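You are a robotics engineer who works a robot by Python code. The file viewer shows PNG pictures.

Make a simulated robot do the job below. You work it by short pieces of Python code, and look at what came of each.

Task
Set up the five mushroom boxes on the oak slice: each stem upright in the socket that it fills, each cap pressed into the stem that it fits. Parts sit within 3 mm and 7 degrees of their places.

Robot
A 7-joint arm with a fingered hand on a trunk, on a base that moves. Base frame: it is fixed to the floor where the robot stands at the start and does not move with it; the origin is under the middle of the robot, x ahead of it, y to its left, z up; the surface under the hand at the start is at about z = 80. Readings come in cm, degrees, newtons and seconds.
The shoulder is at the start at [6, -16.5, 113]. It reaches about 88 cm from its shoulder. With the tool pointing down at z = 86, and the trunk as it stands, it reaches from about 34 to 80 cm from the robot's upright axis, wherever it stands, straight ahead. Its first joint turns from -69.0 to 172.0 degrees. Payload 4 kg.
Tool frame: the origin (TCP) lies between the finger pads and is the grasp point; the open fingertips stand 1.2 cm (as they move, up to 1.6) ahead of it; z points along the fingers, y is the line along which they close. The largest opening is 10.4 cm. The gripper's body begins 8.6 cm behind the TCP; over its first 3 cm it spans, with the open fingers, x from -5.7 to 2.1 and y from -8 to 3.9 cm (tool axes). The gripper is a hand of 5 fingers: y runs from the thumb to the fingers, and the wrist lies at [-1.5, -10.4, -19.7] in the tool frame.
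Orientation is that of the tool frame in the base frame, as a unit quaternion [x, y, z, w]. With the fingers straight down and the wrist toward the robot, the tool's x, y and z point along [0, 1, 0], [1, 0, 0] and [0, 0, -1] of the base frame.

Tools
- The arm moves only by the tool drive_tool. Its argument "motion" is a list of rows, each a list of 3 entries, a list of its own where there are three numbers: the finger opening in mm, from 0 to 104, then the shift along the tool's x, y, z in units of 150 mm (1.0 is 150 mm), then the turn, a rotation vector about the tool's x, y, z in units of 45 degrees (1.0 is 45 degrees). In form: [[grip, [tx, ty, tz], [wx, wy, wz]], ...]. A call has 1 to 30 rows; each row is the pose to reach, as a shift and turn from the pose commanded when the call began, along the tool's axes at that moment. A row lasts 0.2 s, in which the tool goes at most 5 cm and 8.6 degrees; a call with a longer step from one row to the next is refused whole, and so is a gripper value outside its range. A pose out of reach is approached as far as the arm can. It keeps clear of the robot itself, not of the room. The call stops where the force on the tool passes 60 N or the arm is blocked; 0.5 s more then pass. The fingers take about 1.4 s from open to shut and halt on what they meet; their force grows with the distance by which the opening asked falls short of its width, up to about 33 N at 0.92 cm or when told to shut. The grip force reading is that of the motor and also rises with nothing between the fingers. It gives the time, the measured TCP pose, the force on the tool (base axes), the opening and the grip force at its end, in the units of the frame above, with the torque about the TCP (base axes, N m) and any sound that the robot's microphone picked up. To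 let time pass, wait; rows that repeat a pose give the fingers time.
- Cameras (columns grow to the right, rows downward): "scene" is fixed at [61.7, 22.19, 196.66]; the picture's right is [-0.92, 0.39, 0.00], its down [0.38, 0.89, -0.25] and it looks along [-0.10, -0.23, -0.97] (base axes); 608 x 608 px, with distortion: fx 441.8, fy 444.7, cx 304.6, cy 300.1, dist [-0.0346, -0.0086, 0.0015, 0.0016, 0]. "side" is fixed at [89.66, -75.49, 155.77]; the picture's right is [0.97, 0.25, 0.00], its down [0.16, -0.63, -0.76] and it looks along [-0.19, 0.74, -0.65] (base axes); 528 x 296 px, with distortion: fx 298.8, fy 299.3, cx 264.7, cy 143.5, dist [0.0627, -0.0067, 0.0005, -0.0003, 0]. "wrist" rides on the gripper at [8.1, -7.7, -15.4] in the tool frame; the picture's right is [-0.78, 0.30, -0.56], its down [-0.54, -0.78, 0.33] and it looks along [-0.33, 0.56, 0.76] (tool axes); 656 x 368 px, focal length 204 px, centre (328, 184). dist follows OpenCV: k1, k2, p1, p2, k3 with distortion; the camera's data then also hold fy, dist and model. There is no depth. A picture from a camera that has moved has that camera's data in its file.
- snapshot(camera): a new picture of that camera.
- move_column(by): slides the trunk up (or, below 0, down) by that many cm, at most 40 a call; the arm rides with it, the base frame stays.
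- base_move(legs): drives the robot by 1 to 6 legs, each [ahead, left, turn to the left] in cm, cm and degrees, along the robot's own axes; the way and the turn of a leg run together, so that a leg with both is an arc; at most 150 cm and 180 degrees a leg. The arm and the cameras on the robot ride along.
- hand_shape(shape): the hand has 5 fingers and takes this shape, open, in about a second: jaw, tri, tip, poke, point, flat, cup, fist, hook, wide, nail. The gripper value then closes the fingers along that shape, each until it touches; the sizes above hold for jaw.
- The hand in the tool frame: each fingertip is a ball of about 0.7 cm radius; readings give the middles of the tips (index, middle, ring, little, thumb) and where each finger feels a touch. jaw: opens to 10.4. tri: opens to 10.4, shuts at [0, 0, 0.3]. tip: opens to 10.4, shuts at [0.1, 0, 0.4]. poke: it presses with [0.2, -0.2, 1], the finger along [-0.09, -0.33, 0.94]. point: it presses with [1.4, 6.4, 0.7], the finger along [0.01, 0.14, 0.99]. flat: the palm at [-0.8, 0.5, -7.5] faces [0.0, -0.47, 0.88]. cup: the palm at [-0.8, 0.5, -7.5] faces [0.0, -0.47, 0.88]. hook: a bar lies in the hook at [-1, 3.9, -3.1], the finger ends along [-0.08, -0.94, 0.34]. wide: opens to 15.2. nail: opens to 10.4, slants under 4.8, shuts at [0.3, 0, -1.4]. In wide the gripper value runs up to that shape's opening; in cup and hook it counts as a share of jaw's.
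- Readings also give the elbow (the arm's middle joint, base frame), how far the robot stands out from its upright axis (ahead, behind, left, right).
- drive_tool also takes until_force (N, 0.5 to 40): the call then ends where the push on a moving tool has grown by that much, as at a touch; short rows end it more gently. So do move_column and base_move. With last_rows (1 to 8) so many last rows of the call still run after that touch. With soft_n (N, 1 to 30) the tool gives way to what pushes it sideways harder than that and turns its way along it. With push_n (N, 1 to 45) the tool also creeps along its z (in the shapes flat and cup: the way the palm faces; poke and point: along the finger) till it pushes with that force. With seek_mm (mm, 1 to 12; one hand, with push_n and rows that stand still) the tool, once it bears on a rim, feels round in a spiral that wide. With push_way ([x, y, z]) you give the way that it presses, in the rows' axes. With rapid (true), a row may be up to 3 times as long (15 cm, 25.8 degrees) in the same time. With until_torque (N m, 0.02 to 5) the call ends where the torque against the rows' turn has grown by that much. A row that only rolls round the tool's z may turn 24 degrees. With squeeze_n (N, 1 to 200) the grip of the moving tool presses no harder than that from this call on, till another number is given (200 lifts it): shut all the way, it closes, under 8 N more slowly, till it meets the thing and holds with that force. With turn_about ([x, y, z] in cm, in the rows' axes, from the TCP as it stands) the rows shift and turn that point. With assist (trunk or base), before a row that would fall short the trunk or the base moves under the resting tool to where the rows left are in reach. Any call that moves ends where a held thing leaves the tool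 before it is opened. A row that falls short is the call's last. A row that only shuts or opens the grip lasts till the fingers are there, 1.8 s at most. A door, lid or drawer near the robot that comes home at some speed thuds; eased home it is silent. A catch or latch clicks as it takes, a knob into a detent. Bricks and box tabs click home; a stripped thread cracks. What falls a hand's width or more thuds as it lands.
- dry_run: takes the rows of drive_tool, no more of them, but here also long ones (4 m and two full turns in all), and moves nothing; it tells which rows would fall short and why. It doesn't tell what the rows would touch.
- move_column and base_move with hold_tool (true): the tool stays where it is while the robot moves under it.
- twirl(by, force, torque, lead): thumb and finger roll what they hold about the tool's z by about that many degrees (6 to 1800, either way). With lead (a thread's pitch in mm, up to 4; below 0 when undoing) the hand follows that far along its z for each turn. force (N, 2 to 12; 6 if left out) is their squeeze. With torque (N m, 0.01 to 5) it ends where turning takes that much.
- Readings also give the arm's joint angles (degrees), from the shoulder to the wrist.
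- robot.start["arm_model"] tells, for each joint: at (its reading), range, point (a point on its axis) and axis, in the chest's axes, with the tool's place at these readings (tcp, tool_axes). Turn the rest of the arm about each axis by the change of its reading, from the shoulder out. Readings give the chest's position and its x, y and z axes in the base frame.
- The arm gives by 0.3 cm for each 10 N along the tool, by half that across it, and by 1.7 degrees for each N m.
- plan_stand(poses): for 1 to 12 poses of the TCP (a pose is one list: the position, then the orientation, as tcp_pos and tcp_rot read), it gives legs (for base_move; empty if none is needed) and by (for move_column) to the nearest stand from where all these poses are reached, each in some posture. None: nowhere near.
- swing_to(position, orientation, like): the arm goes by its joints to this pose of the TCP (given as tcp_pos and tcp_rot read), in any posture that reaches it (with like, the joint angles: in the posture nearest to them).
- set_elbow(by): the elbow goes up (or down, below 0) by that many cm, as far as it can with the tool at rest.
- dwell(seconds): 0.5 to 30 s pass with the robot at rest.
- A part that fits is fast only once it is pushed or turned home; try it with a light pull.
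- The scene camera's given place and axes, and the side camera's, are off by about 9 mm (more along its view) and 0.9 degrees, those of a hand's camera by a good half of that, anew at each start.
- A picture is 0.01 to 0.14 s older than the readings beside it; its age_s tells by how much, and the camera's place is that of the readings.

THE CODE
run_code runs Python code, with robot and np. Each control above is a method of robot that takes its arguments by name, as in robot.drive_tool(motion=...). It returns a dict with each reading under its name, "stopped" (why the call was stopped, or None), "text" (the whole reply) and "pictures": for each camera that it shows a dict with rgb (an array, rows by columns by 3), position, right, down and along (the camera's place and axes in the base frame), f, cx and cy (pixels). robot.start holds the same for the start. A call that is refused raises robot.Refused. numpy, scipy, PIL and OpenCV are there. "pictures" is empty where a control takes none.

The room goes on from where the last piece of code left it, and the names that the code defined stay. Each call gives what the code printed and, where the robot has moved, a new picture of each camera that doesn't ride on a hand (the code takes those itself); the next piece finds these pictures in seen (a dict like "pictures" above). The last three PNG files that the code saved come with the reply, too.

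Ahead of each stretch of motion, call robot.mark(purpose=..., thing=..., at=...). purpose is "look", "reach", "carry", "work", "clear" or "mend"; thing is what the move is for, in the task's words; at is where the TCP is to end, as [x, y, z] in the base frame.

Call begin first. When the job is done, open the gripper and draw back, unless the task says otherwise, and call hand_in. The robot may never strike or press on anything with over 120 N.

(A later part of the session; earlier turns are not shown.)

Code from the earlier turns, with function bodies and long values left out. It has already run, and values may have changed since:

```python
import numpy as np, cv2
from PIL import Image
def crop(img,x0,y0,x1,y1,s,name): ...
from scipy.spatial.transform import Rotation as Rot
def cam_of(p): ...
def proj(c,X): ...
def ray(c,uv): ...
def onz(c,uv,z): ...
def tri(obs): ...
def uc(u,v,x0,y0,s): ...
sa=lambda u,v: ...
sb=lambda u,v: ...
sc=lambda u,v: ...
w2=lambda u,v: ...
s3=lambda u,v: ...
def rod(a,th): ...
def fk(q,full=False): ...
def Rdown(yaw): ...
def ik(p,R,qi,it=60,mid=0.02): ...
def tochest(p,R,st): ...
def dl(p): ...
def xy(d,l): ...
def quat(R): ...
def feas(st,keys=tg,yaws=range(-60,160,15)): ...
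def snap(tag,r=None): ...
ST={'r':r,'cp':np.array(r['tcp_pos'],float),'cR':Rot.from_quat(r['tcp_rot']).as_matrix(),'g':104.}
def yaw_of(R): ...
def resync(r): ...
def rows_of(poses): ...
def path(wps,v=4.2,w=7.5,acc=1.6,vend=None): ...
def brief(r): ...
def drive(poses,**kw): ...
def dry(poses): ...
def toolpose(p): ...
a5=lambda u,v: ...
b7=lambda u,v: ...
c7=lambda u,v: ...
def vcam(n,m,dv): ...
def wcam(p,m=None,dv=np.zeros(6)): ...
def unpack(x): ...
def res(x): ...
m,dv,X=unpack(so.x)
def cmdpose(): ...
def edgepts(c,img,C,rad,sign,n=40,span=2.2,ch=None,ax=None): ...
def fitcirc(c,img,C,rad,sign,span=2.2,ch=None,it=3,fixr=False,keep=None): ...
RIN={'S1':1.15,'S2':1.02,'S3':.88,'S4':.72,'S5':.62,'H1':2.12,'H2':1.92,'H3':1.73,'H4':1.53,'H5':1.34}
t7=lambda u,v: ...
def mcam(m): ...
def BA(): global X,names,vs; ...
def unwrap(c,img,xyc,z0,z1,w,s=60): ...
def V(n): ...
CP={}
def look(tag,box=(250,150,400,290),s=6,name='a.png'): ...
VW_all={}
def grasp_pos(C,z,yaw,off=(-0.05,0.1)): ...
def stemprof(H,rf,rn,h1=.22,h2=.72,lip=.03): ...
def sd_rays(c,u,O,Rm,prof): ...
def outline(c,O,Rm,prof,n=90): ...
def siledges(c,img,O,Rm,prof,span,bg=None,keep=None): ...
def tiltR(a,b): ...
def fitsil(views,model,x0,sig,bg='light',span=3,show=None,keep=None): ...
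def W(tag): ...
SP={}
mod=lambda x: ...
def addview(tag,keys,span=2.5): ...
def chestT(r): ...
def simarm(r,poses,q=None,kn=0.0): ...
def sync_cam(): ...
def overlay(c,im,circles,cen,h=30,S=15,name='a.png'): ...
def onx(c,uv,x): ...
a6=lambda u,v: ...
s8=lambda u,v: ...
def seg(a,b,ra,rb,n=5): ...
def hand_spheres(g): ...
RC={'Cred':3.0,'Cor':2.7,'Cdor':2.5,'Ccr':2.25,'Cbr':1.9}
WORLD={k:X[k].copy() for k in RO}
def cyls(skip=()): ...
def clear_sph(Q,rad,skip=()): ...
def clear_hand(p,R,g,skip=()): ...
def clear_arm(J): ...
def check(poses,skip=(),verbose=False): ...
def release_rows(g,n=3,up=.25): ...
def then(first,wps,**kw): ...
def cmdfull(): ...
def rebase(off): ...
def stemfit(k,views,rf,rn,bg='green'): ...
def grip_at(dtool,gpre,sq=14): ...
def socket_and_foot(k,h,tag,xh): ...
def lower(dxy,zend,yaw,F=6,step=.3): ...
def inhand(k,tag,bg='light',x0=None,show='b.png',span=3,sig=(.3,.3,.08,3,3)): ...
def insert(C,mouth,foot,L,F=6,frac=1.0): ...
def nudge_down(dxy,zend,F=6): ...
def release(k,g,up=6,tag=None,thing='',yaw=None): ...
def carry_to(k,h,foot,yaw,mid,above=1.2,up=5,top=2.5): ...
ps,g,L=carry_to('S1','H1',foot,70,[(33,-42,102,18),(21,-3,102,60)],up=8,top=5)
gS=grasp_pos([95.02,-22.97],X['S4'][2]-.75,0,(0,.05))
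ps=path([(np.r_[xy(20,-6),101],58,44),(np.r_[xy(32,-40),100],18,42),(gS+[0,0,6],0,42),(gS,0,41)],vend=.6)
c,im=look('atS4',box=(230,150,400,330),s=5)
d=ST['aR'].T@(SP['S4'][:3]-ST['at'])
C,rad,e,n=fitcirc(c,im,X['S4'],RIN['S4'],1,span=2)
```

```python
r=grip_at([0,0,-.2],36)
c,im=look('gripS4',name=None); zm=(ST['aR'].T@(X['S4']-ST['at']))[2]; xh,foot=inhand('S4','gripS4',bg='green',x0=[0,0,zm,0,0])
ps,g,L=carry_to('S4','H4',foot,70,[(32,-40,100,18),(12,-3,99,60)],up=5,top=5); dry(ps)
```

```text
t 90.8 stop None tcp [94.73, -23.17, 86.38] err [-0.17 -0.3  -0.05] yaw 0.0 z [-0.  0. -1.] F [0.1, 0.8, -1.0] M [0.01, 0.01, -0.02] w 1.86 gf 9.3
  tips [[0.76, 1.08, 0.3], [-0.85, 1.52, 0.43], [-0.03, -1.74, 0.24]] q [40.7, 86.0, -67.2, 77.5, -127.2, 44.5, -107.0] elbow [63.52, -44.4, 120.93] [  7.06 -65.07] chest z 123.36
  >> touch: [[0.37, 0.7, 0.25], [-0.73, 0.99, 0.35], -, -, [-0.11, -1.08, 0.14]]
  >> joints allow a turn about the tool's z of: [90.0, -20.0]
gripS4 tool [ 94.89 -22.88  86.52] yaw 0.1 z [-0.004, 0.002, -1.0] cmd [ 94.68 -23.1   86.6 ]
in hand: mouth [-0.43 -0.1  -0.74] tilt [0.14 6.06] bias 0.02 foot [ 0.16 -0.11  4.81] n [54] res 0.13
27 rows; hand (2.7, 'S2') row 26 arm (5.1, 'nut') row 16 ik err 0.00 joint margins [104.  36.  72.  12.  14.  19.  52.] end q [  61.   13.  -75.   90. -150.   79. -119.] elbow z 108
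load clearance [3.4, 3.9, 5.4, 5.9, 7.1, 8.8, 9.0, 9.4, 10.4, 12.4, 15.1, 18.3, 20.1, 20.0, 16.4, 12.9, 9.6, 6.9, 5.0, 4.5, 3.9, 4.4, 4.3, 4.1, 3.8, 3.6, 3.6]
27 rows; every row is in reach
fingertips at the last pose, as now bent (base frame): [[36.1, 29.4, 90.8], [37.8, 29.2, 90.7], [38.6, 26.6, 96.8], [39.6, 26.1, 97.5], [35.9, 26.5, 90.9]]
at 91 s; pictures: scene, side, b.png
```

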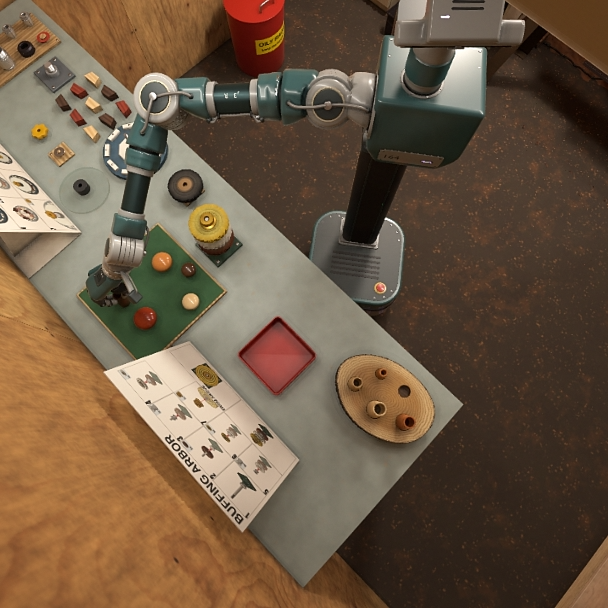

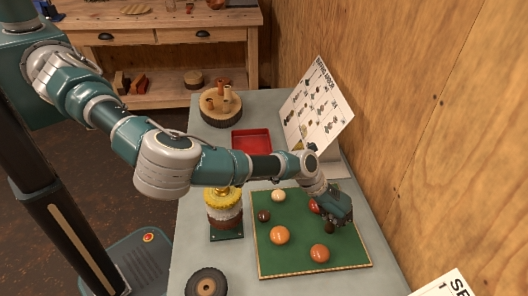

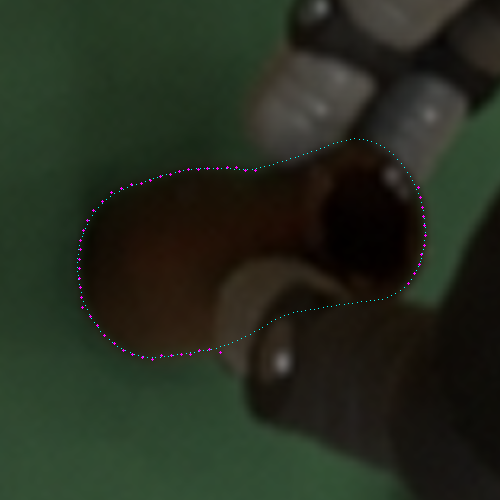

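```python
ps,g,L=carry_to('S4','H4',foot,70,[(32,-40,100,18),(12,-3,99,60)],up=5,top=2,above=4.6)
robot.mark(purpose='carry',thing='second smallest stem',at=[float(g[0]),float(g[1]),float(g[2]-6.1)])
r=drive(ps); c,im=look('overH4',box=(220,130,420,330),s=5)
xh2,f2=inhand('S4','overH4',bg=None,x0=xh,span=2.5)
```

```text
26 rows; hand (4.6, 'S2') row 25 arm (5.2, 'nut') row 16 ik err 0.00 joint margins [104.  36.  74.  12.  17.  19.  52.] end q [  64.   13.  -73.   92. -147.   82. -120.] elbow z 109
load clearance [3.4, 3.9, 5.4, 5.9, 7.2, 8.9, 9.1, 9.5, 10.5, 12.6, 15.4, 18.6, 20.3, 19.5, 15.9, 12.4, 9.1, 6.5, 4.8, 4.4, 4.0, 4.4, 5.0, 4.1, 4.1, 4.1]
t 96.5 stop None tcp [36.34, 28.13, 94.46] err [-0.17 -0.13 -0.18] yaw 69.9 z [-0.  0. -1.] F [-0.4, -0.1, -0.1] M [0.04, 0.01, -0.01] w 1.62 gf 10.1
  tips [[0.95, 1.0, 0.32], [-0.96, 1.46, 0.47], [-0.03, -1.62, 0.24]] q [66.6, 14.0, -76.5, 93.7, -145.7, 81.5, -116.2] elbow [54.3, -6.67, 110.33] [ 12.74 -26.65] chest z 123.26
  >> touch: [[0.36, 0.74, 0.33], [-0.85, 1.06, 0.35], -, -, [-0.21, -1.11, 0.15]]
  >> joints allow a turn about the tool's z of: [110.0, -40.0]
overH4 tool [36.42 28.19 94.62] yaw 70.0 z [-0.001, 0.003, -1.0] cmd [36.47 28.16 94.53]
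in hand: mouth [-0.46 -0.1  -0.74] tilt [0.61 3.65] bias 0.03 foot [-0.11 -0.16  4.83] n [66] res 0.21
at 97 s; pictures: scene, side, a.png, b.png
```

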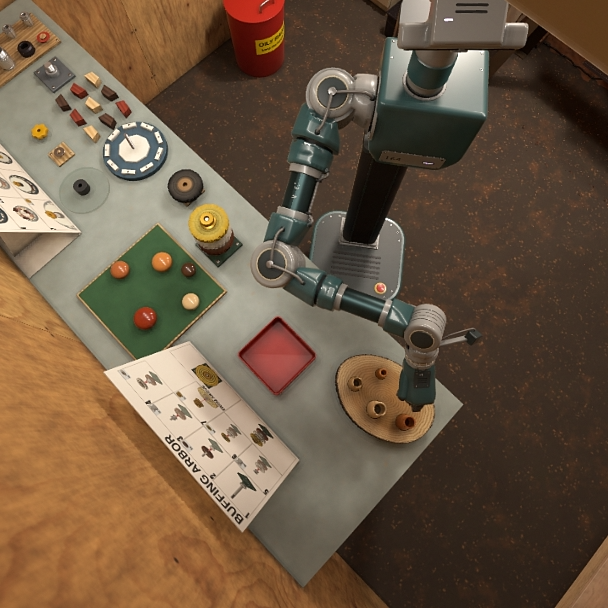

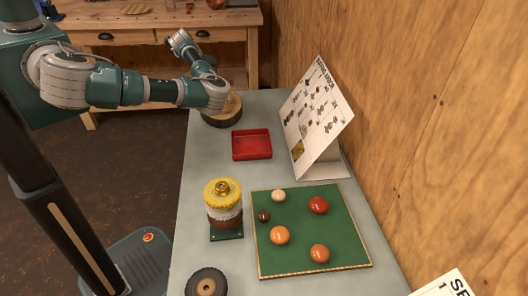

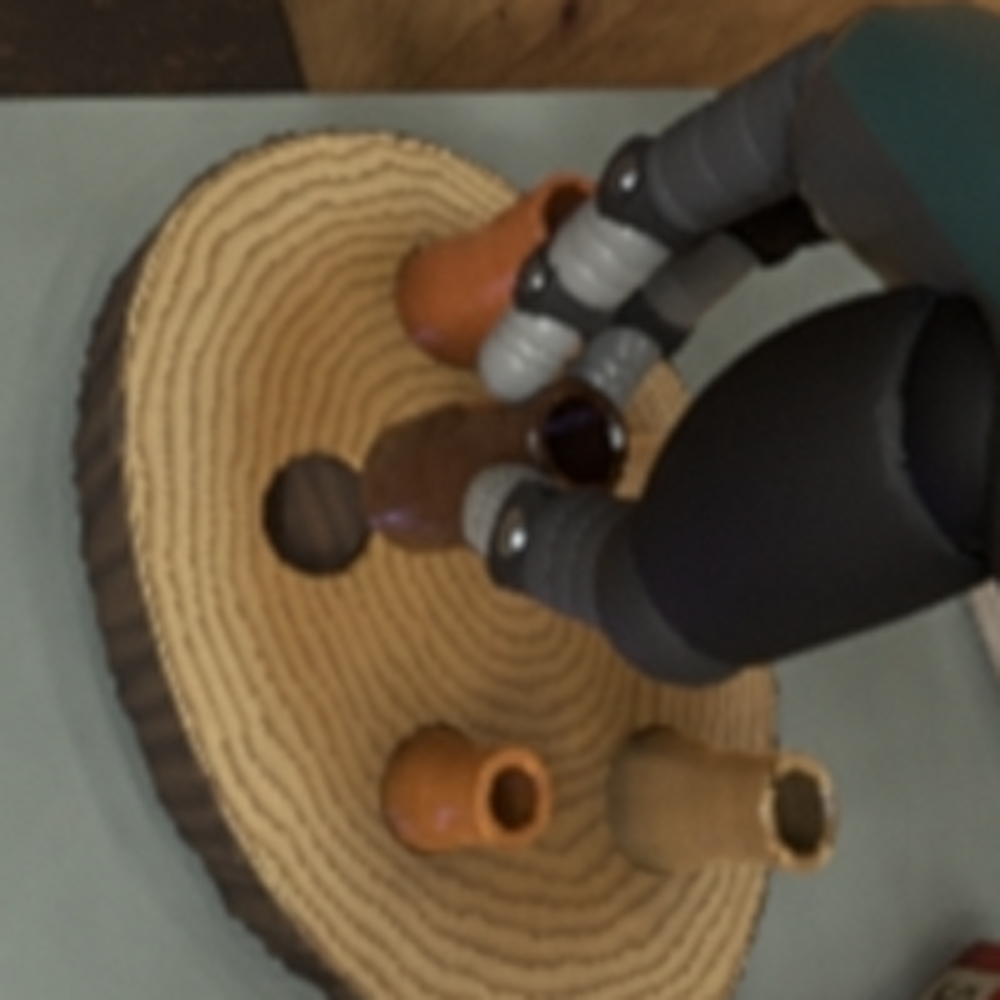

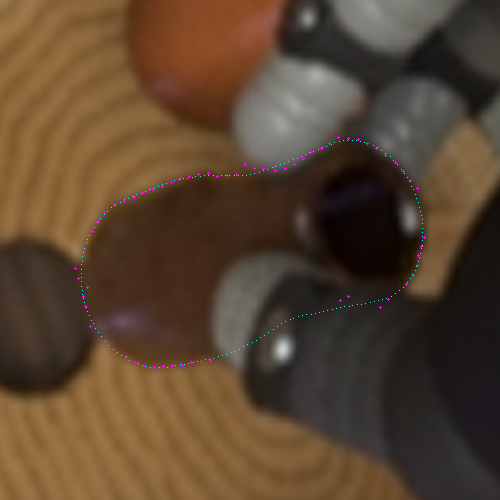

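```python
u0=proj(c,X['H4'])[0]
C,rad,e,n=fitcirc(c,im,X['H4'],1.52,1,span=2,keep=lambda u:(u-u0)[:,0]<6); print(C,C-X['H4'],rad,e,n)
def insert(C,mouth,foot,L,F=6,frac=1.0,n0=3):
    ax=np.array(foot)-np.array(mouth); ax/=np.linalg.norm(ax); w=ST['aR']@ax
    rv=np.cross(w,[0,0,-1.])*frac
    ST['cp']=ST['at'].copy(); ft=np.array(mouth)+ax*(L-mouth[2]); f0=ST['at']+ST['aR']@ft; ps=[]
    zs=list(np.linspace(f0[2],85.25,n0+1)[1:])+list(np.arange(84.95,82.3,-.3))
    for i,z in enumerate(zs):
        u=min(1,(i+1)/(n0-1)); Ru=Rot.from_rotvec(rv*u).as_matrix()
        ps.append((np.r_[f0[:2]+(C[:2]-f0[:2])*u,z]-Ru@ST['aR']@ft,Ru@ST['cR'],0))
    print('lean',np.degrees(rv),'foot shift',C[:2]-f0[:2],'clear',clear_hand(ps[-4][0],ps[-4][1],34,('S4',)))
    return drive(ps,until_force=F)
r=insert(C,[-.46,-.1,-.74],[-.11,-.16,4.83],L,n0=7); c,im=look('inH4',box=(220,130,400,290),s=5)
```

```text
[36.33 28.19 84.82] [ 0.01 -0.02  0.  ] 1.537420747457026 0.013615798998976802 28
lean [-0.82 -3.63 -0.  ] foot shift [-0.11  0.17] clear (1.3, 'S2')
t 100.5 stop stopped in row 16: the force on the tool changed by as much as was asked; the commanded pose now lies on the row's line, as far along as the tool got tcp [35.98, 28.43, 88.32] err [-0.   -0.    0.59] yaw 69.9 z [ 0.06 -0.01 -1.  ] F [-0.2, 0.8, 0.4] M [0.03, 0.01, 0.01] w 1.65 gf 13.6
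  tips [[0.84, 0.89, 0.3], [-0.85, 1.45, 0.3], [-0.11, -1.63, 0.15]] q [64.5, 11.6, -83.7, 88.4, -150.9, 76.9, -113.2] elbow [53.15, -6.57, 108.99] [ 11.71 -26.12] chest z 123.42
  >> touch: [[0.38, 0.69, 0.33], [-0.8, 1.08, 0.33], -, -, [-0.14, -1.11, 0.32]]
  >> joints allow a turn about the tool's z of: [100.0, -50.0]
  >> stopped in row 16: the force on the tool changed by as much as was asked; the commanded pose now lies on the row's line, as far along as the tool got
inH4 tool [35.96 28.64 88.43] yaw 70.0 z [0.062, -0.011, -0.998] cmd [36.05 28.41 88.36]
at 101 s; pictures: scene, side, a.png
```

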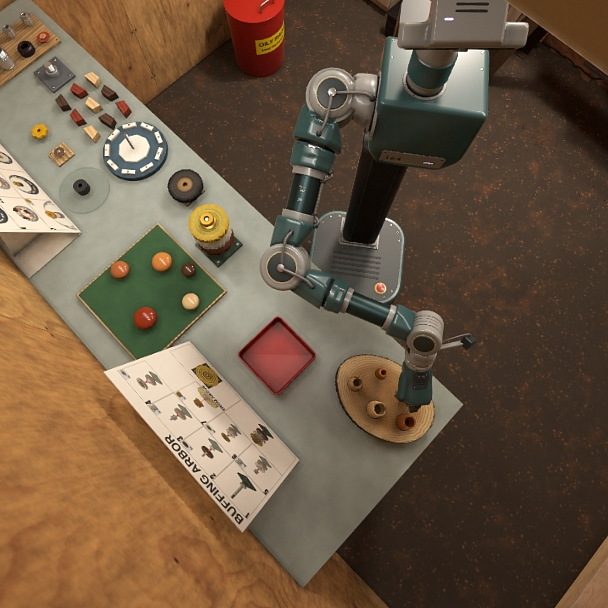

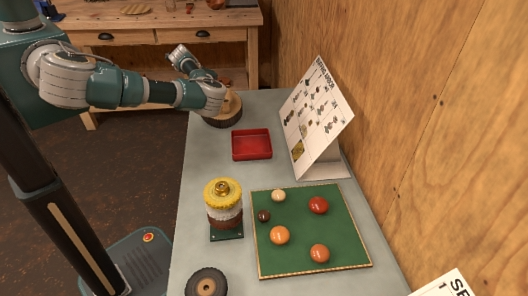

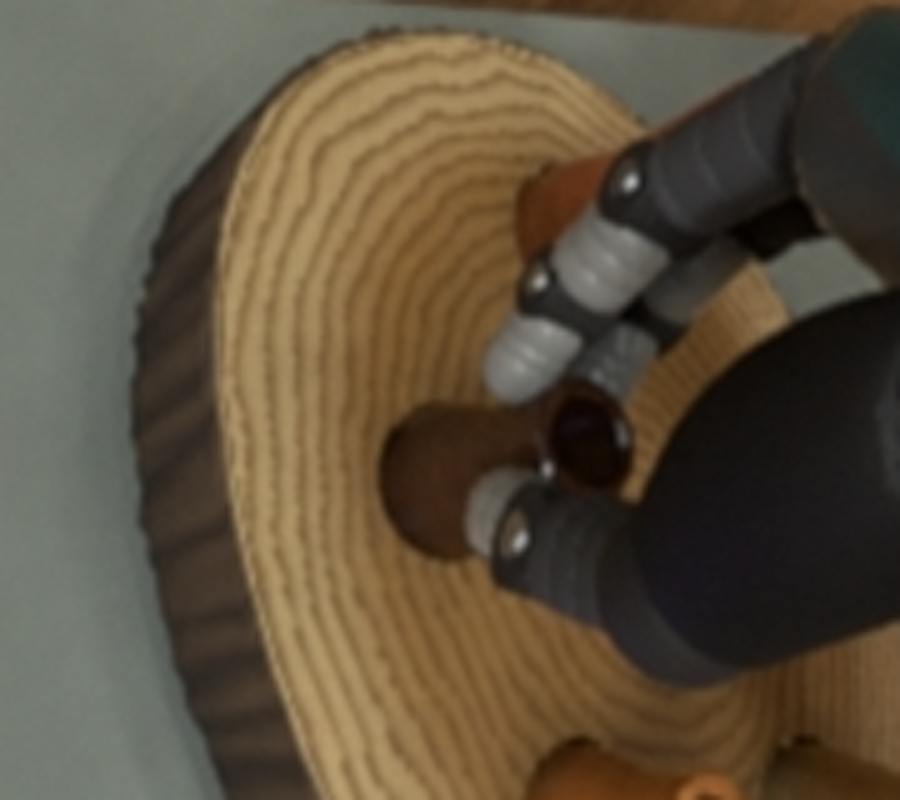

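```python
WORLD['S4']=np.r_[X['H4'][:2],89.2]
c,im=release('S4',36,7.5,'relS4','second smallest stem')
def capprof(R,ht,hb,pw=2.):
    a=np.linspace(0,np.pi/2,22); b=np.linspace(0,np.pi/2,8)[1:][::-1]
    z=np.r_[-hb*np.sin(b),ht*np.sin(a)**(2/pw)]; r=np.r_[R-hb*(1-np.cos(b)),R*np.abs(np.cos(a))**(2/pw)]
    return z,r
def visible(tag,C,m=22):
    c,im=W(tag); u=proj(c,C)[0]; z=(C-c['t'])@c['R'][2]
    if z<3 or not(m<u[0]<im.shape[1]-m and m/2<u[1]<im.shape[0]-m/2): return False
    px=im[int(u[1])-2:int(u[1])+3,int(u[0])-2:int(u[0])+3].reshape(-1,3).astype(float); px=np.median(px,0); return px[0]>1.12*px[1]
for k in RC: print(k,[(t,int(np.degrees(np.arcsin((W(t)[0]['t'][2]-83)/np.linalg.norm(W(t)[0]['t']-CP[k])))),int(np.linalg.norm(W(t)[0]['t']-CP[k]))) for t in ['start','stand','overS5']+[a for a in VW_all if not a.startswith('grip')] if visible(t,CP[k])])
```

```text
t 102.6 stop None tcp [35.95, 28.4, 96.15] err [-0.21 -0.13  0.13] yaw 69.9 z [ 0.01  0.   -1.  ] F [-0.5, 0.5, 0.0] M [-0.01, -0.01, -0.05] w 3.96 gf 0.2
  tips [[0.81, 2.58, 0.39], [-0.85, 2.59, 0.4], [-0.01, -2.75, 0.23]] q [70.4, 13.6, -78.7, 93.7, -142.7, 81.7, -114.4] elbow [54.8, -6.08, 112.54] [ 13.43 -26.29] chest z 123.43
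  >> joints allow a turn about the tool's z of: [110.0, -40.0]
relS4 tool [36.14 28.55 96.18] yaw 70.0 z [0.004, 0.002, -1.0] cmd [36.01 28.4  95.98]
Cred [('start', 42, 68), ('stand', 45, 65), ('overS5', 58, 35), ('atS5', 42, 26), ('atS3', 36, 32), ('atS2', 46, 28), ('atS1', 82, 21), ('atS4', 81, 18)]
Cor [('start', 46, 64), ('overS5', 50, 39), ('atS5', 34, 31), ('atS3', 37, 31), ('atS2', 74, 20)]
Cdor [('start', 39, 72), ('atS2', 48, 26), ('atS1', 60, 24), ('atS4', 46, 25)]
Ccr [('start', 50, 59), ('stand', 53, 57), ('atS3', 53, 23)]
Cbr [('start', 51, 59), ('atS3', 47, 26), ('atS2', 78, 20)]
at 103 s; pictures: scene, side, b.png
```

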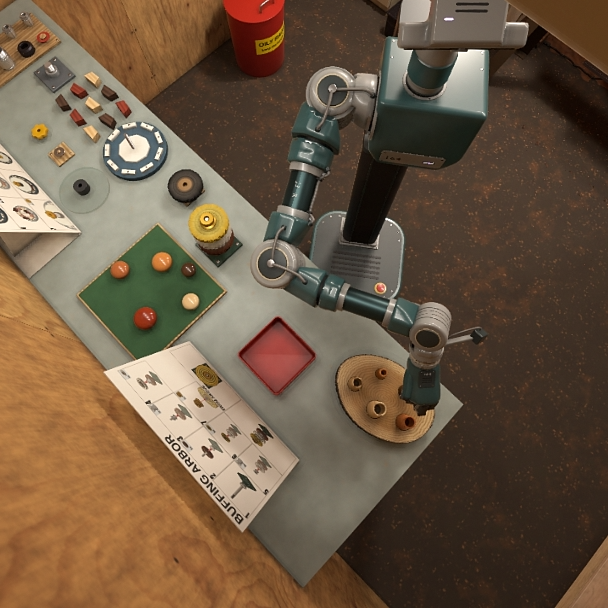

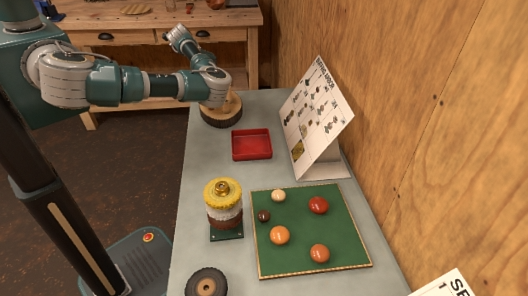

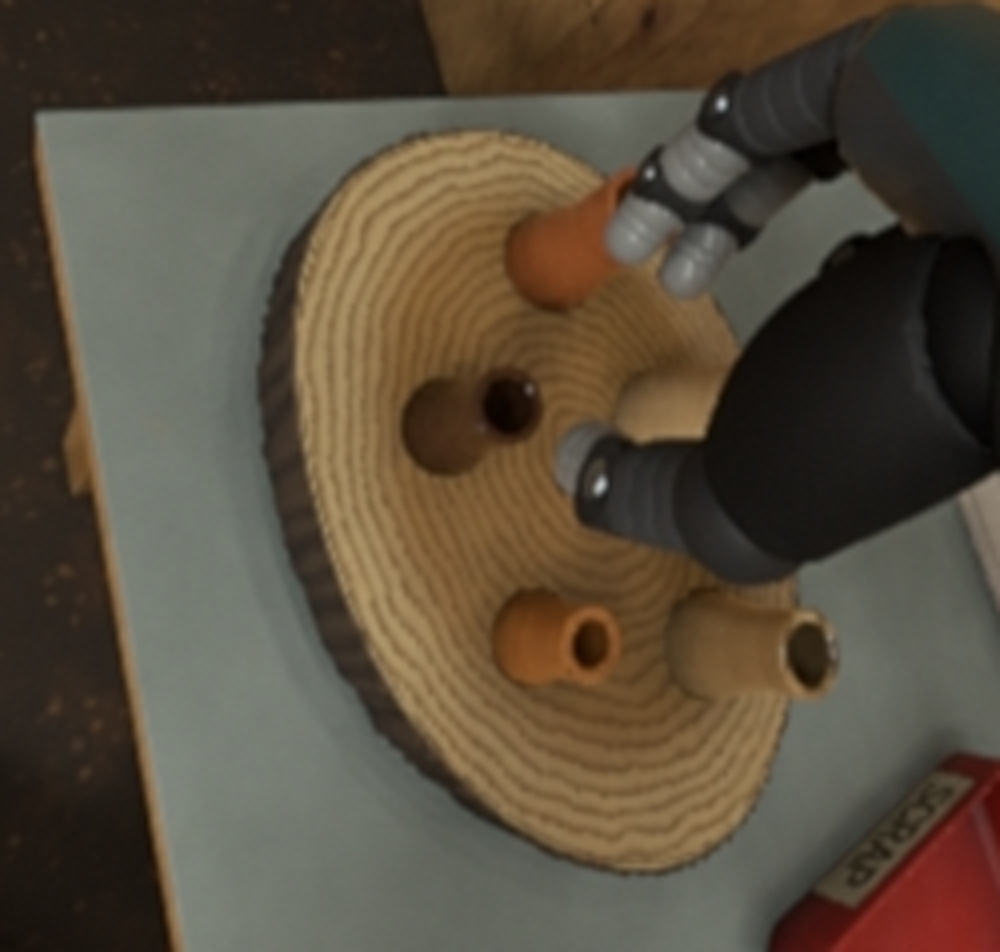

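```python
CV={'Cred':['overS5','atS5','atS3','atS4','atS2'],'Cor':['overS5','atS5','atS3','atS2'],'Cdor':['atS2','atS1','atS4','start'],'Ccr':['overS5','atS3','atS5','stand'],'Cbr':['overS5','atS3','atS2','start']}
CM={}; rows=[]
for k in CV:
    vs_=[W(t) for t in CV[k]]
    mod=lambda x:(x[:3],np.eye(3),capprof(x[3],x[4],x[5]))
    try:
        x,so,im=fitsil(vs_,mod,[*CP[k][:2],82.9,RC[k]-.05,RC[k]*.55,.35],[.3,.3,.5,.2,.5,.25],bg='green',show=True,span=3.5)
        CM[k]=x; print(k,x,'res %.2f'%(np.median(np.abs(so.fun))*.4),'sd',np.sqrt(np.diag(np.linalg.inv(so.jac.T@so.jac))))
        rows.append(cv2.resize(im[:,:2000],None,fx=.6,fy=.6,interpolation=cv2.INTER_AREA))
    except Exception as ex: print(k,ex)
Image.fromarray(np.vstack(rows)).save('a.png')
```

```text
Cred [ 90.83 -16.02  82.84   3.01   2.1    0.77] res 0.18 sd [0.01 0.01 0.05 0.01 0.06 0.11]
Cor [ 81.58 -29.32  82.43   2.83   2.33   0.02] res 0.21 sd [0.01 0.01 0.05 0.01 0.07 0.12]
Cdor [ 93.08 -31.8   82.93   2.54   1.32   2.23] res 0.27 sd [0.01 0.01 0.04 0.01 0.11 0.18]
Ccr [ 78.05 -15.47  83.19   2.24   1.37   2.36] res 0.18 sd [0.01 0.01 0.05 0.01 0.11 0.24]
Cbr [ 75.43 -24.25  83.02   1.98   1.43  -0.02] res 0.24 sd [0.01 0.01 0.03 0.02 0.13 0.02]
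at 103 s; pictures: a.png
```

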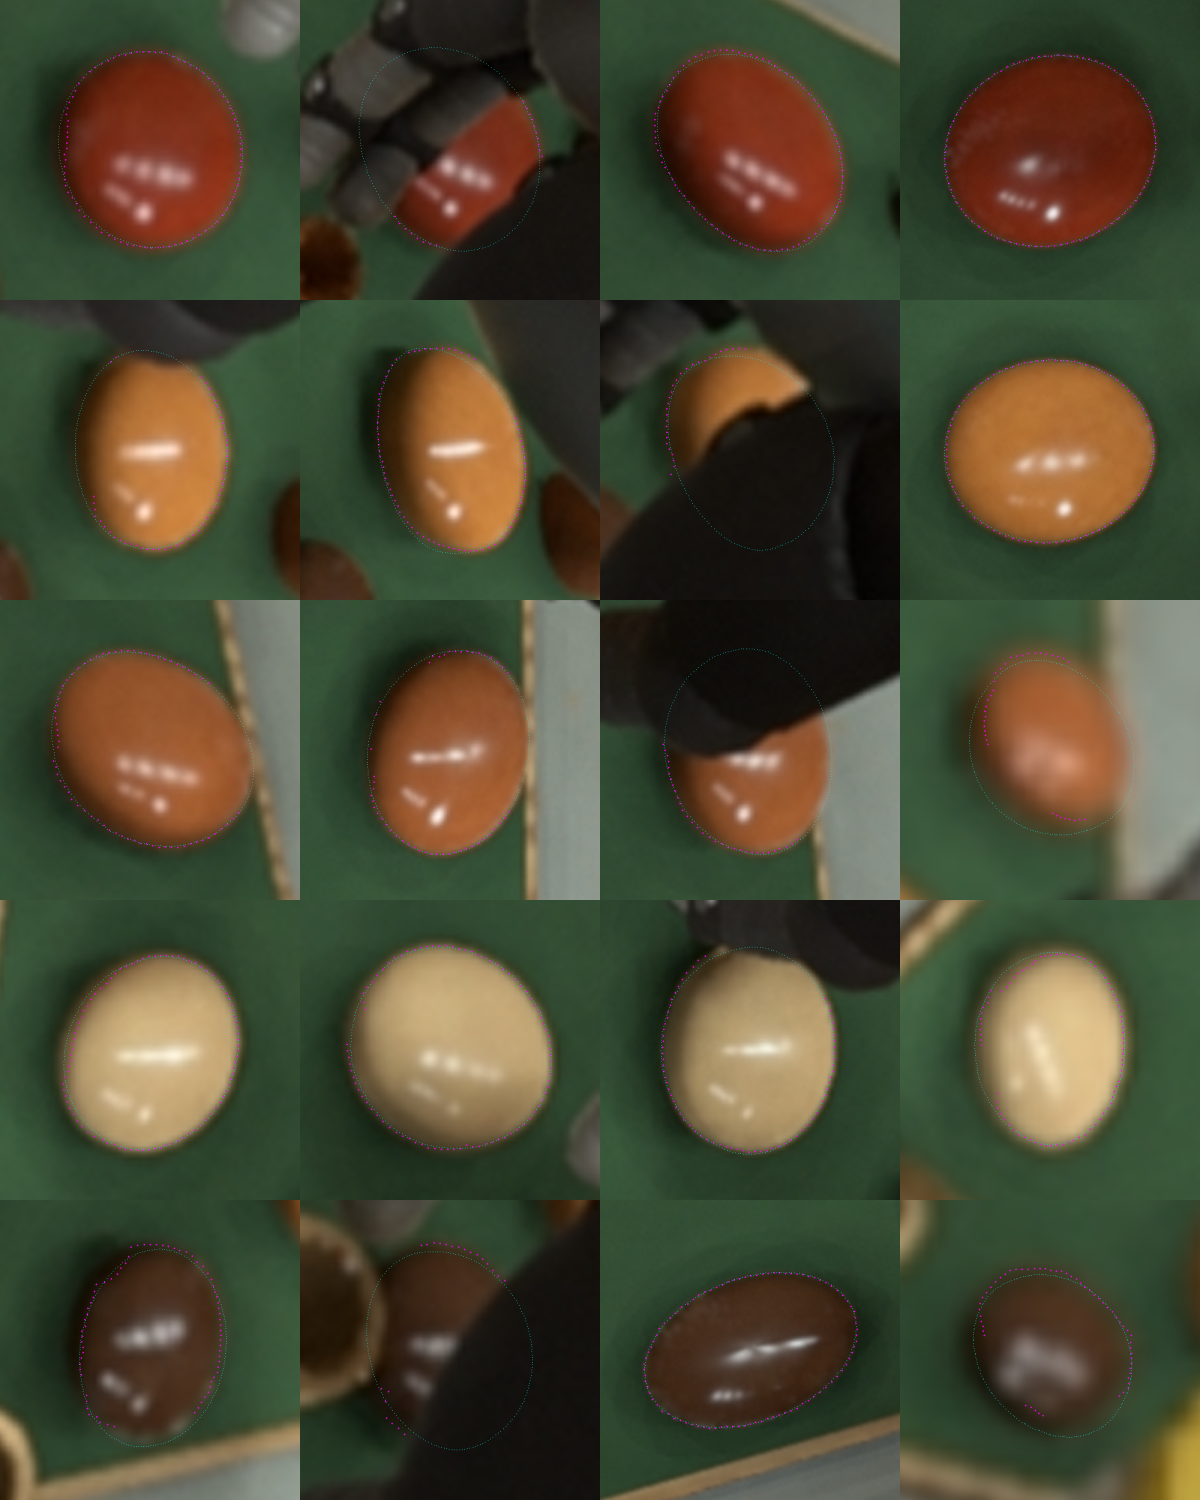

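```python
def facing(c,img,C,w=3.6,s=65,gam=.6):
    d=np.array(C)-c['t']; d/=np.linalg.norm(d); e=np.cross(d,[0,0,1.]); e/=np.linalg.norm(e); up=np.cross(e,d)
    vv,uu=np.meshgrid(np.arange(w,-w,-1/s),np.arange(-w,w,1/s),indexing='ij')
    Q=np.array(C)+uu[...,None]*e+vv[...,None]*up; u=proj(c,Q.reshape(-1,3)).reshape(*vv.shape,2).astype(np.float32)
    im=cv2.remap(np.ascontiguousarray(img),u[...,0],u[...,1],cv2.INTER_CUBIC); im=(255*(im/255.)**gam).astype(np.uint8)
    for a in range(-3,4):
        for b in range(-3,4): cv2.circle(im,(int((a+w)*s),int((b+w)*s)),1,(255,255,255),-1)
    cv2.putText(im,'%.0f'%np.degrees(np.arcsin(-d[2])),(5,18),0,.6,(255,255,0)); return im
L_=[('atS5','Cor'),('atS3','Cred'),('atS5','Cbr'),('atS5','Ccr'),('atS3','Ccr'),('atS2','Cdor')]
ims=[facing(*W(t),np.r_[CM[k][:2],83]) for t,k in L_]
Image.fromarray(np.vstack([np.hstack(ims[:3]),np.hstack(ims[3:])])).save('a.png')
```

```text
at 103 s; pictures: a.png
```

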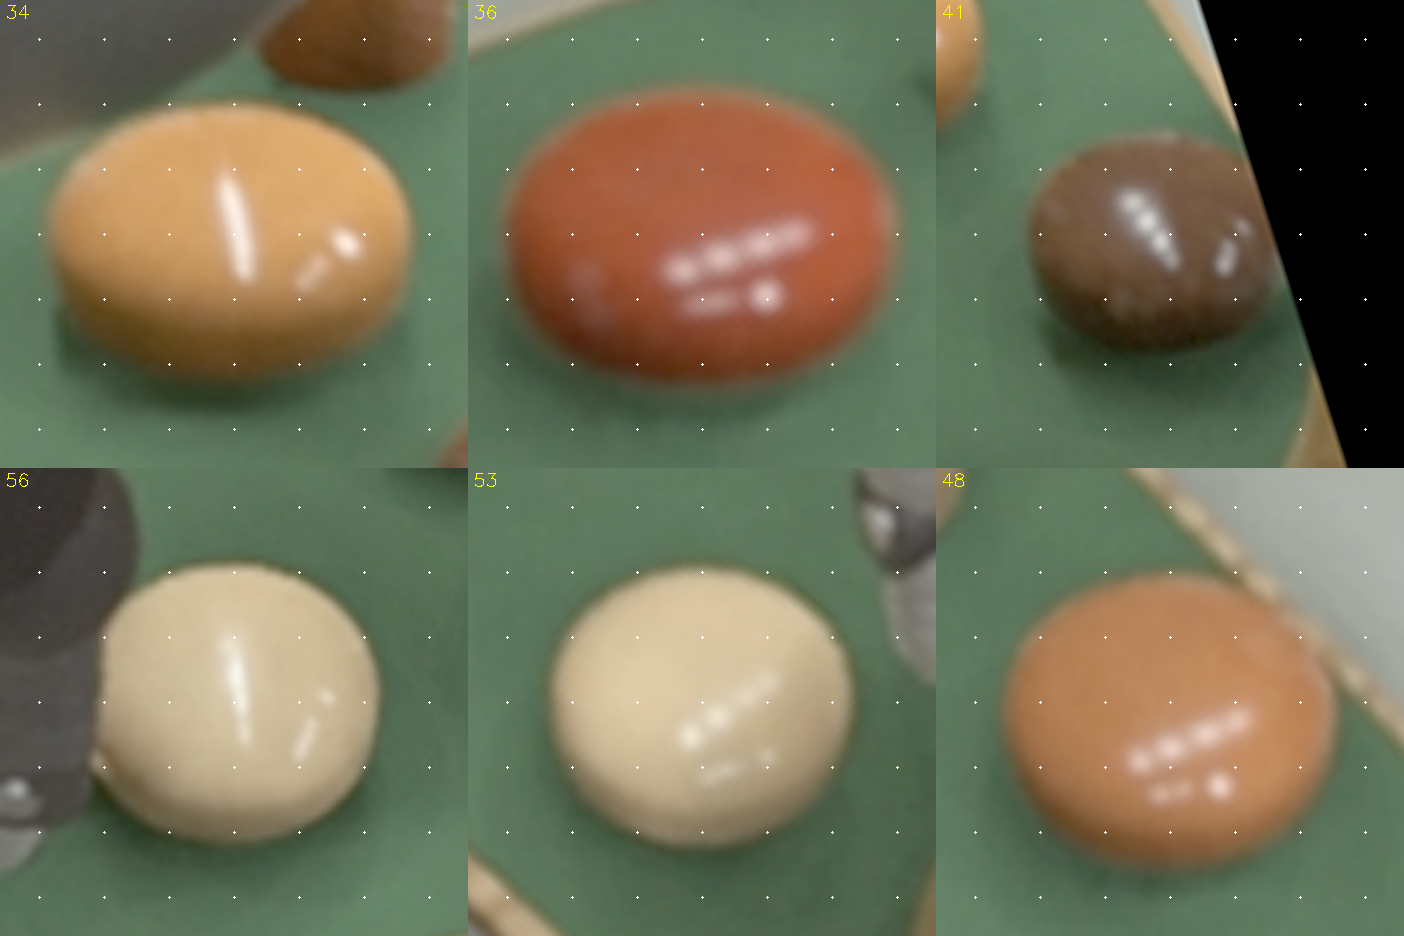

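```python
def capprof(R,hband,ht):
    a=np.linspace(0,np.pi/2,20)
    return np.r_[0,.08,np.linspace(.16,hband,5)[:-1],hband+ht*np.sin(a)],np.r_[R-.12,R-.04,[R]*4,R*np.cos(a)]   # origin: middle of the underside
for k in CV:
    vs_=[W(t) for t in CV[k] if t not in('start','stand')]
    mod=lambda x:(x[:3],np.eye(3),capprof(*x[3:]))
    x,so,im=fitsil(vs_,mod,[*CM[k][:2],82.2,CM[k][3],.95,CM[k][3]*.5],[.3,.3,.3,.2,.15,.3],bg='green',show=True,span=3)
    CM[k]=x; print(k,x,'res %.2f'%(np.median(np.abs(so.fun))*.4))
for i in '12345':
    RIN['M'+i]=RIN['S'+i]
    if i!='5': X['M'+i]=np.r_[X['H'+i][:2],X['S'+i][2]+1.95]
X['M5'][2]=88.38
for tag,ks in [('relS3',['M5','M3','H1','H2','H4']),('relS2',['M2','H4']),('rimH1',['M2','M3','M5','H4']),('relS1',['M1','M2','M3','M5','H4']),('overH4',['M5','M3']),('relS4',['M4','M5','M3']),('inH3',['M5','H1']),('inH1',['M2'])]:
    print(tag); addview(tag,ks,span=3)
```

```text
Cred [ 90.82 -16.02  82.39   2.98   0.6    1.9 ] res 0.15
Cor [ 81.57 -29.31  82.31   2.82   0.22   2.21] res 0.21
Cdor [ 93.09 -31.8   82.05   2.49   1.11   0.79] res 0.18
Ccr [ 78.07 -15.47  82.38   2.21   0.94   1.11] res 0.26
Cbr [ 75.43 -24.25  82.68   2.     0.41   0.37] res 0.18
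relS3
M5 [39.97 21.98 88.38] d [0.08 0.03 0.  ] r 0.65 e 0.010 n 40
M3 [47.17 21.64 89.95] d [0.19 0.04 0.  ] r 0.94 e 0.012 n 40
H1 [45.11 29.17 84.88] d [0.06 0.01 0.  ] r 2.11 e 0.017 n 40
H2 [39.87 34.79 84.77] d [ 0.07 -0.01  0.  ] r 1.92 e 0.015 n 40
H4 [36.39 28.21 84.82] d [0.07 0.01 0.  ] r 1.53 e 0.013 n 40
relS2
M2 [40.06 34.9  91.  ] d [0.25 0.1  0.  ] r 1.10 e 0.011 n 40
H4 [36.43 28.29 84.82] d [0.1  0.09 0.  ] r 1.54 e 0.012 n 40
rimH1
M2 [39.96 34.79 91.  ] d [ 0.15 -0.01  0.  ] r 1.11 e 0.013 n 40
M3 [47.26 21.49 89.95] d [ 0.29 -0.11  0.  ] r 0.96 e 0.010 n 40
M5 [40.01 21.82 88.38] d [ 0.12 -0.13  0.  ] r 0.67 e 0.016 n 40
H4 [36.39 28.13 84.82] d [ 0.07 -0.08  0.  ] r 1.55 e 0.009 n 40
relS1
M1 [45.28 29.21 91.96] d [0.23 0.05 0.  ] r 1.25 e 0.011 n 40
M2 [39.96 34.83 91.  ] d [0.15 0.03 0.  ] r 1.11 e 0.013 n 40
M3 [47.21 21.55 89.95] d [ 0.24 -0.05  0.  ] r 0.95 e 0.013 n 40
M5 [40.02 21.91 88.38] d [ 0.13 -0.04  0.  ] r 0.66 e 0.016 n 40
H4 [36.42 28.21 84.82] d [0.09 0.   0.  ] r 1.54 e 0.011 n 40
overH4
M5 [40.04 21.87 88.38] d [ 0.16 -0.08  0.  ] r 0.64 e 0.013 n 40
M3 [47.26 21.52 89.95] d [ 0.29 -0.08  0.  ] r 0.92 e 0.019 n 39
relS4
M4 [36.52 28.29 89.21] d [0.19 0.09 0.  ] r 0.79 e 0.015 n 32
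M5 [40.13 22.   88.38] d [0.24 0.04 0.  ] r 0.63 e 0.011 n 40
M3 [47.29 21.62 89.95] d [0.32 0.02 0.  ] r 0.94 e 0.028 n 40
inH3
M5 [39.89 22.01 88.38] d [-0.    0.05  0.  ] r 0.66 e 0.016 n 39
H1 [45.02 29.21 84.88] d [-0.04  0.04  0.  ] r 2.12 e 0.014 n 40
inH1
M2 [39.91 34.86 91.  ] d [0.1  0.06 0.  ] r 1.11 e 0.016 n 39
at 103 s; pictures: none, as the robot has not moved
```

```python
BA()
for i in '12345': print(i,X['M'+i],'over socket',X['M'+i]-X['H'+i],'rise',round(X['M'+i][2]-X['S'+i][2],2)); WORLD['S'+i]=X['M'+i].copy()
for k in CM: WORLD[k]=np.r_[CM[k][:2],83.0]; RC[k]=CM[k][3]
RC.update({'Cor':2.76,'Cbr':1.97,'Ccr':2.23})
pair=[('Cbr','5'),('Ccr','4'),('Cdor','3'),('Cor','2'),('Cred','1')]
Wsave={k:v.copy() for k,v in WORLD.items()}
for k,i in pair:
    print(k,'pick',[(y,*clear_hand(np.r_[CM[k][:2],83.05],Rdown(y),RC[k]*20+14,(k,))) for y in range(-45,151,15)])
    M=X['M'+i]; print('   place',[(y,*clear_hand(M+[0,0,.85],Rdown(y),RC[k]*20+10,(k,'S'+i))) for y in range(0,136,10)])
    WORLD[k]=M+[0,0,.8]
WORLD=Wsave
```

```text
code11:45: RuntimeWarning: invalid value encountered in sqrt
  print('cost %.1f'%so.cost,'m',m,'sd',np.sqrt(np.diag(np.linalg.inv(so.jac.T@so.jac)))[:6])
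cost 18.9 m [-0.46 -0.28  0.39 -0.05 -0.1  -0.09] sd [0.09 0.11 0.16 0.15 0.15 0.14]
  scene [ 0.57  0.26  1.13  0.5   0.37 -0.46]
  side [-0.22 -0.36  0.8   0.08 -0.21  0.22]
  start [ 0.    0.01 -0.01  0.03  0.    0.  ]
  stand [ 0.02  0.06 -0.02 -0.   -0.04  0.04]
  overS5 [-0.01 -0.09  0.01 -0.01 -0.01  0.  ]
  overH5 [ 0.04  0.02  0.05  0.01 -0.01  0.  ]
  atS5 [-0.05 -0.01 -0.02  0.   -0.   -0.  ]
  rimH3 [-0.05  0.02 -0.02 -0.01  0.01  0.02]
  relS5 [ 0.09 -0.07  0.03  0.   -0.01 -0.01]
  atS3 [ 0.03  0.05 -0.01 -0.    0.    0.  ]
  relS3 [-0.02 -0.01  0.02  0.    0.01  0.01]
  relS2 [-0.04 -0.08 -0.05 -0.01 -0.    0.01]
  rimH1 [-0.02  0.08 -0.03  0.03  0.   -0.05]
  relS1 [-0.04  0.    0.01 -0.    0.01 -0.01]
  overH4 [ 0.01  0.06  0.    0.01 -0.    0.01]
  relS4 [-0.05 -0.05  0.   -0.01 -0.    0.  ]
  inH3 [ 0.07 -0.01 -0.01 -0.02 -0.   -0.02]
  inH1 [ 0.03  0.    0.01  0.    0.   -0.  ]
{'H1': [45.11, 29.18, 84.87], 'H2': [39.87, 34.82, 84.76], 'H3': [47.02, 21.62, 84.78], 'H4': [36.38, 28.23, 84.8], 'H5': [39.93, 22.0, 84.8], 'S1': [100.64, -27.13, 89.96], 'S2': [81.36, -37.8, 89.01], 'S3': [72.25, -18.07, 87.97], 'S4': [94.98, -23.03, 87.22], 'S5': [83.25, -11.39, 86.39]}
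[] tips [-0.19  0.5   0.18 -0.51  0.03  0.22]
1 [45.74 29.45 90.98] over socket [0.63 0.27 6.11] rise 1.01
2 [39.91 34.76 91.17] over socket [ 0.03 -0.06  6.4 ] rise 2.16
3 [47.07 21.59 90.12] over socket [ 0.05 -0.02  5.34] rise 2.15
4 [36.43 28.22 89.3 ] over socket [ 0.05 -0.01  4.5 ] rise 2.08
5 [39.93 21.95 88.57] over socket [ 0.   -0.05  3.77] rise 2.18
Cbr pick [(-45, -1.0, 'arbor'), (-30, -2.3, 'arbor'), (-15, -2.6, 'arbor'), (0, -2.8, 'arbor'), (15, -2.8, 'nut'), (30, -2.7, 'arbor'), (45, -1.9, 'arbor'), (60, -1.4, 'nut'), (75, -1.5, 'nut'), (90, 0.3, 'nut'), (105, 1.7, 'Cor'), (120, 0.9, 'Cor'), (135, 0.6, 'Cor'), (150, 0.6, 'Cor')]
   place [(0, 1.1, 'S3'), (10, 1.0, 'S3'), (20, 1.1, 'S3'), (30, 1.5, 'S3'), (40, 2.1, 'S3'), (50, 2.4, 'S3'), (60, 2.7, 'S3'), (70, 2.7, 'S1'), (80, 2.2, 'S4'), (90, 1.8, 'S4'), (100, 1.5, 'S4'), (110, 1.5, 'S4'), (120, 1.6, 'S4'), (130, 1.4, 'S4')]
Ccr pick [(-45, 5.4, 'Cred'), (-30, 4.7, 'Cred'), (-15, 4.5, 'Cred'), (0, 3.8, 'arbor'), (15, 2.4, 'arbor'), (30, 1.8, 'arbor'), (45, 1.9, 'arbor'), (60, 2.7, 'arbor'), (75, 1.7, 'arbor'), (90, 1.2, 'arbor'), (105, 1.6, 'arbor'), (120, 3.2, 'arbor'), (135, 5.8, 'arbor'), (150, 5.2, 'Cred')]
   place [(0, 2.6, 'Cbr'), (10, 2.7, 'S2'), (20, 2.0, 'S2'), (30, 1.4, 'S2'), (40, 1.0, 'S2'), (50, 0.8, 'S2'), (60, 0.9, 'S2'), (70, 0.8, 'S2'), (80, 0.9, 'S2'), (90, 1.2, 'S2'), (100, 1.2, 'Cbr'), (110, 0.9, 'Cbr'), (120, 0.8, 'Cbr'), (130, 0.9, 'Cbr')]
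Cdor pick [(-45, 4.6, 'Cor'), (-30, 3.8, 'Cor'), (-15, 3.4, 'Cor'), (0, 3.6, 'Cor'), (15, 4.3, 'Cor'), (30, 5.2, 'Cor'), (45, 6.4, 'Cor'), (60, 7.6, 'Cor'), (75, 7.5, 'Cred'), (90, 7.2, 'Cor'), (105, 6.1, 'Cor'), (120, 4.9, 'Cor'), (135, 4.0, 'Cor'), (150, 3.5, 'Cor')]
   place [(0, 1.0, 'Cbr'), (10, 1.1, 'Cbr'), (20, 1.4, 'Cbr'), (30, 1.9, 'Cbr'), (40, 2.5, 'Cbr'), (50, 2.9, 'S1'), (60, 2.2, 'S1'), (70, 1.7, 'S1'), (80, 1.3, 'S1'), (90, 1.2, 'S1'), (100, 1.4, 'S1'), (110, 1.2, 'S1'), (120, 1.3, 'S1'), (130, 1.7, 'S1')]
Cor pick [(-45, 1.7, 'arbor'), (-30, 0.7, 'arbor'), (-15, 0.3, 'arbor'), (0, 0.7, 'arbor'), (15, 1.6, 'arbor'), (30, 0.7, 'nut'), (45, -0.1, 'nut'), (60, 1.2, 'arbor'), (75, 2.7, 'arbor'), (90, 5.3, 'arbor'), (105, 7.9, 'arbor'), (120, 7.0, 'arbor'), (135, 5.8, 'arbor'), (150, 5.0, 'arbor')]
   place [(0, 2.5, 'S1'), (10, 3.1, 'Ccr'), (20, 2.4, 'Ccr'), (30, 1.8, 'Ccr'), (40, 1.4, 'Ccr'), (50, 1.0, 'Ccr'), (60, 0.9, 'Ccr'), (70, 1.0, 'Ccr'), (80, 1.2, 'Ccr'), (90, 1.6, 'Ccr'), (100, 2.2, 'Ccr'), (110, 2.5, 'S1'), (120, 2.0, 'S1'), (130, 1.7, 'S1')]
Cred pick [(-45, -0.7, 'card'), (-30, 1.6, 'card'), (-15, 4.4, 'card'), (0, 7.0, 'card'), (15, 9.0, 'wall'), (30, 9.0, 'wall'), (45, 8.2, 'card'), (60, 7.1, 'card'), (75, 6.3, 'card'), (90, 5.8, 'card'), (105, 5.7, 'card'), (120, 5.7, 'card'), (135, 5.2, 'wall'), (150, 3.1, 'wall')]
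   place [(0, 1.8, 'Cor'), (10, 2.3, 'Ccr'), (20, 2.5, 'Ccr'), (30, 2.8, 'Ccr'), (40, 3.1, 'Cbr'), (50, 2.9, 'Cdor'), (60, 2.2, 'Cdor'), (70, 1.5, 'Cdor'), (80, 0.9, 'Cdor'), (90, 0.6, 'Cdor'), (100, 0.5, 'Cdor'), (110, -0.1, 'Cor'), (120, -0.4, 'Cor'), (130, -0.4, 'Cor')]
at 103 s; pictures: none, as the robot has not moved
```

```python
X['M1']=np.r_[45.15,29.15,92.12]; WORLD['S1']=X['M1'].copy()
def reach_cap(k,yaw,mid,off,extra=15,z=83.08,top=6):
    rebase(np.array(off)); go=RC[k]*20+extra
    g=grasp_pos(CM[k],z,yaw,(0,0))
    ps=path([(np.r_[xy(d,l),zz],y,ST['g']+(go-ST['g'])*(i+1)/len(mid)) for i,(d,l,zz,y) in enumerate(mid)]+[(g+[0,0,top],yaw,go),(g,yaw,go)],vend=.5)
    check(ps,(k,)); return ps,g
ps,g=reach_cap('Ccr',-5,[(14,-4,100,55),(27,-33,100,10)],[.15,.15,.05]); dry(ps)
sv=dict(ST)
for y in (10,20,30,95):
    ST['cp'],ST['cR']=ps[-1][0],ps[-1][1]
    p2=path([(g+[0,0,6],-5,0),(np.r_[xy(24,-28),99],y*.3,0),(np.r_[xy(10,3),97],y,0),(X['M4']+[0,0,.85],y,0)]); ST.update(sv)
    sim=simarm(ST['r'],ps+p2); print(y,sim[-1][0].round(0),'elbow',sim[-1][1][3],min(clear_arm(J) for q,J,e in sim),max(e for q,J,e in sim).round(2))
```

```text
23 rows; hand (4.3, 'arbor') row 22 arm (4.8, 'nut') row 22 ik err 0.00 joint margins [100.  38.  69.  14.  17.  20.  58.] end q [  44.   83.  -78.  107. -147.   67.  -70.] elbow z 119
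23 rows; every row is in reach
fingertips at the last pose, as now bent (base frame): [[80.6, -15.1, 82.6], [80.4, -16.8, 82.6], [77.0, -18.1, 88.5], [76.8, -19.3, 89.2], [75.2, -15.4, 82.7]]
10 [  75.   -3.  -94.   70. -134.  102.  -58.] elbow [ 46.52   0.43 114.7 ] (4.8, 'nut') 0.94
20 [  71.   -0.  -88.   75. -143.  102.  -69.] elbow [ 47.88  -1.08 112.24] (4.8, 'nut') 0.54
30 [  66.    3.  -82.   80. -151.   99.  -80.] elbow [ 48.89  -2.74 109.83] (4.8, 'nut') 0.0
95 [  64.   19.  -78.   90. -135.   61. -144.] elbow [ 56.16  -9.02 109.49] (4.8, 'nut') 0.0
at 103 s; pictures: scene, side
```

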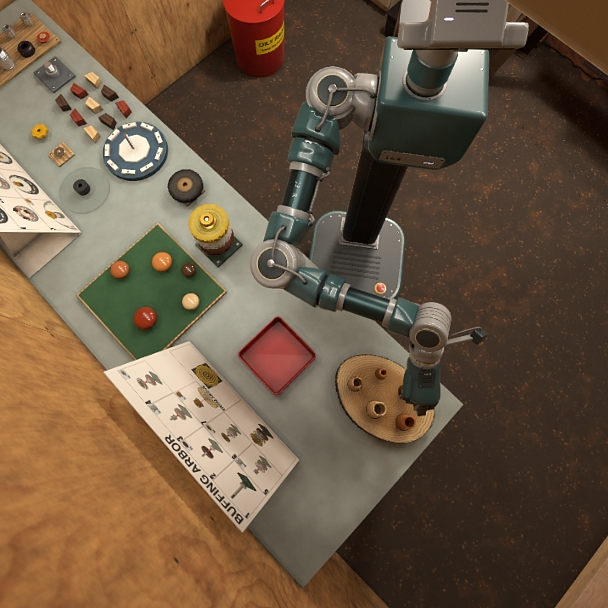

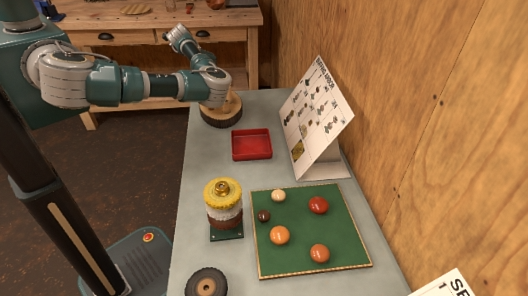

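```python
robot.mark(purpose='reach',thing='second smallest cap',at=[float(a) for a in g])
r=drive(ps); c,im=look('atCcr',box=(250,150,400,290),s=6)
def capfit(k,tag,z=82.25,bg='green',show='b.png'):
    c,im=W(tag); R=RC[k]
    mod=lambda x:(np.r_[x[:2],z],np.eye(3),capprof(x[2],x[3],R*.5))
    x,so,n=fitsil([(c,im)],mod,[*CM[k][:2],R,.9],[.4,.4,.08,.1],bg=bg,show=show,span=4)
    t,Rt=toolpose(VW_all[tag]); d=Rt.T@(np.r_[x[:2],z]-t); print(k,x,'n',n,'res %.2f'%(np.median(np.abs(so.fun))*.4),'underside in tool',d); return x,d
x,d=capfit('Ccr','atCcr')
```

```text
t 107.5 stop None tcp [77.89, -15.54, 82.93] err [-0.18 -0.07 -0.15] yaw -4.8 z [-0.01  0.   -1.  ] F [-0.2, 0.8, 0.1] M [-0.01, 0.0, 0.04] w 5.77 gf 0.0
  tips [[0.84, 3.65, 0.44], [-0.86, 3.6, 0.35], [-0.02, -3.77, 0.28]] q [41.5, 83.0, -75.1, 108.0, -147.6, 67.8, -69.9] elbow [63.56, -43.58, 119.03] [  7.4  -64.33] chest z 123.39
  >> joints allow a turn about the tool's z of: [280.0, -50.0]
atCcr tool [ 78.1  -15.57  83.02] yaw -4.8 z [-0.005, 0.001, -1.0] cmd [ 77.92 -15.68  82.99]
Ccr [ 78.18 -15.58   2.26   0.87] n [76] res 0.10 underside in tool [-0.    0.08  0.77]
at 108 s; pictures: scene, side, a.png, b.png
```

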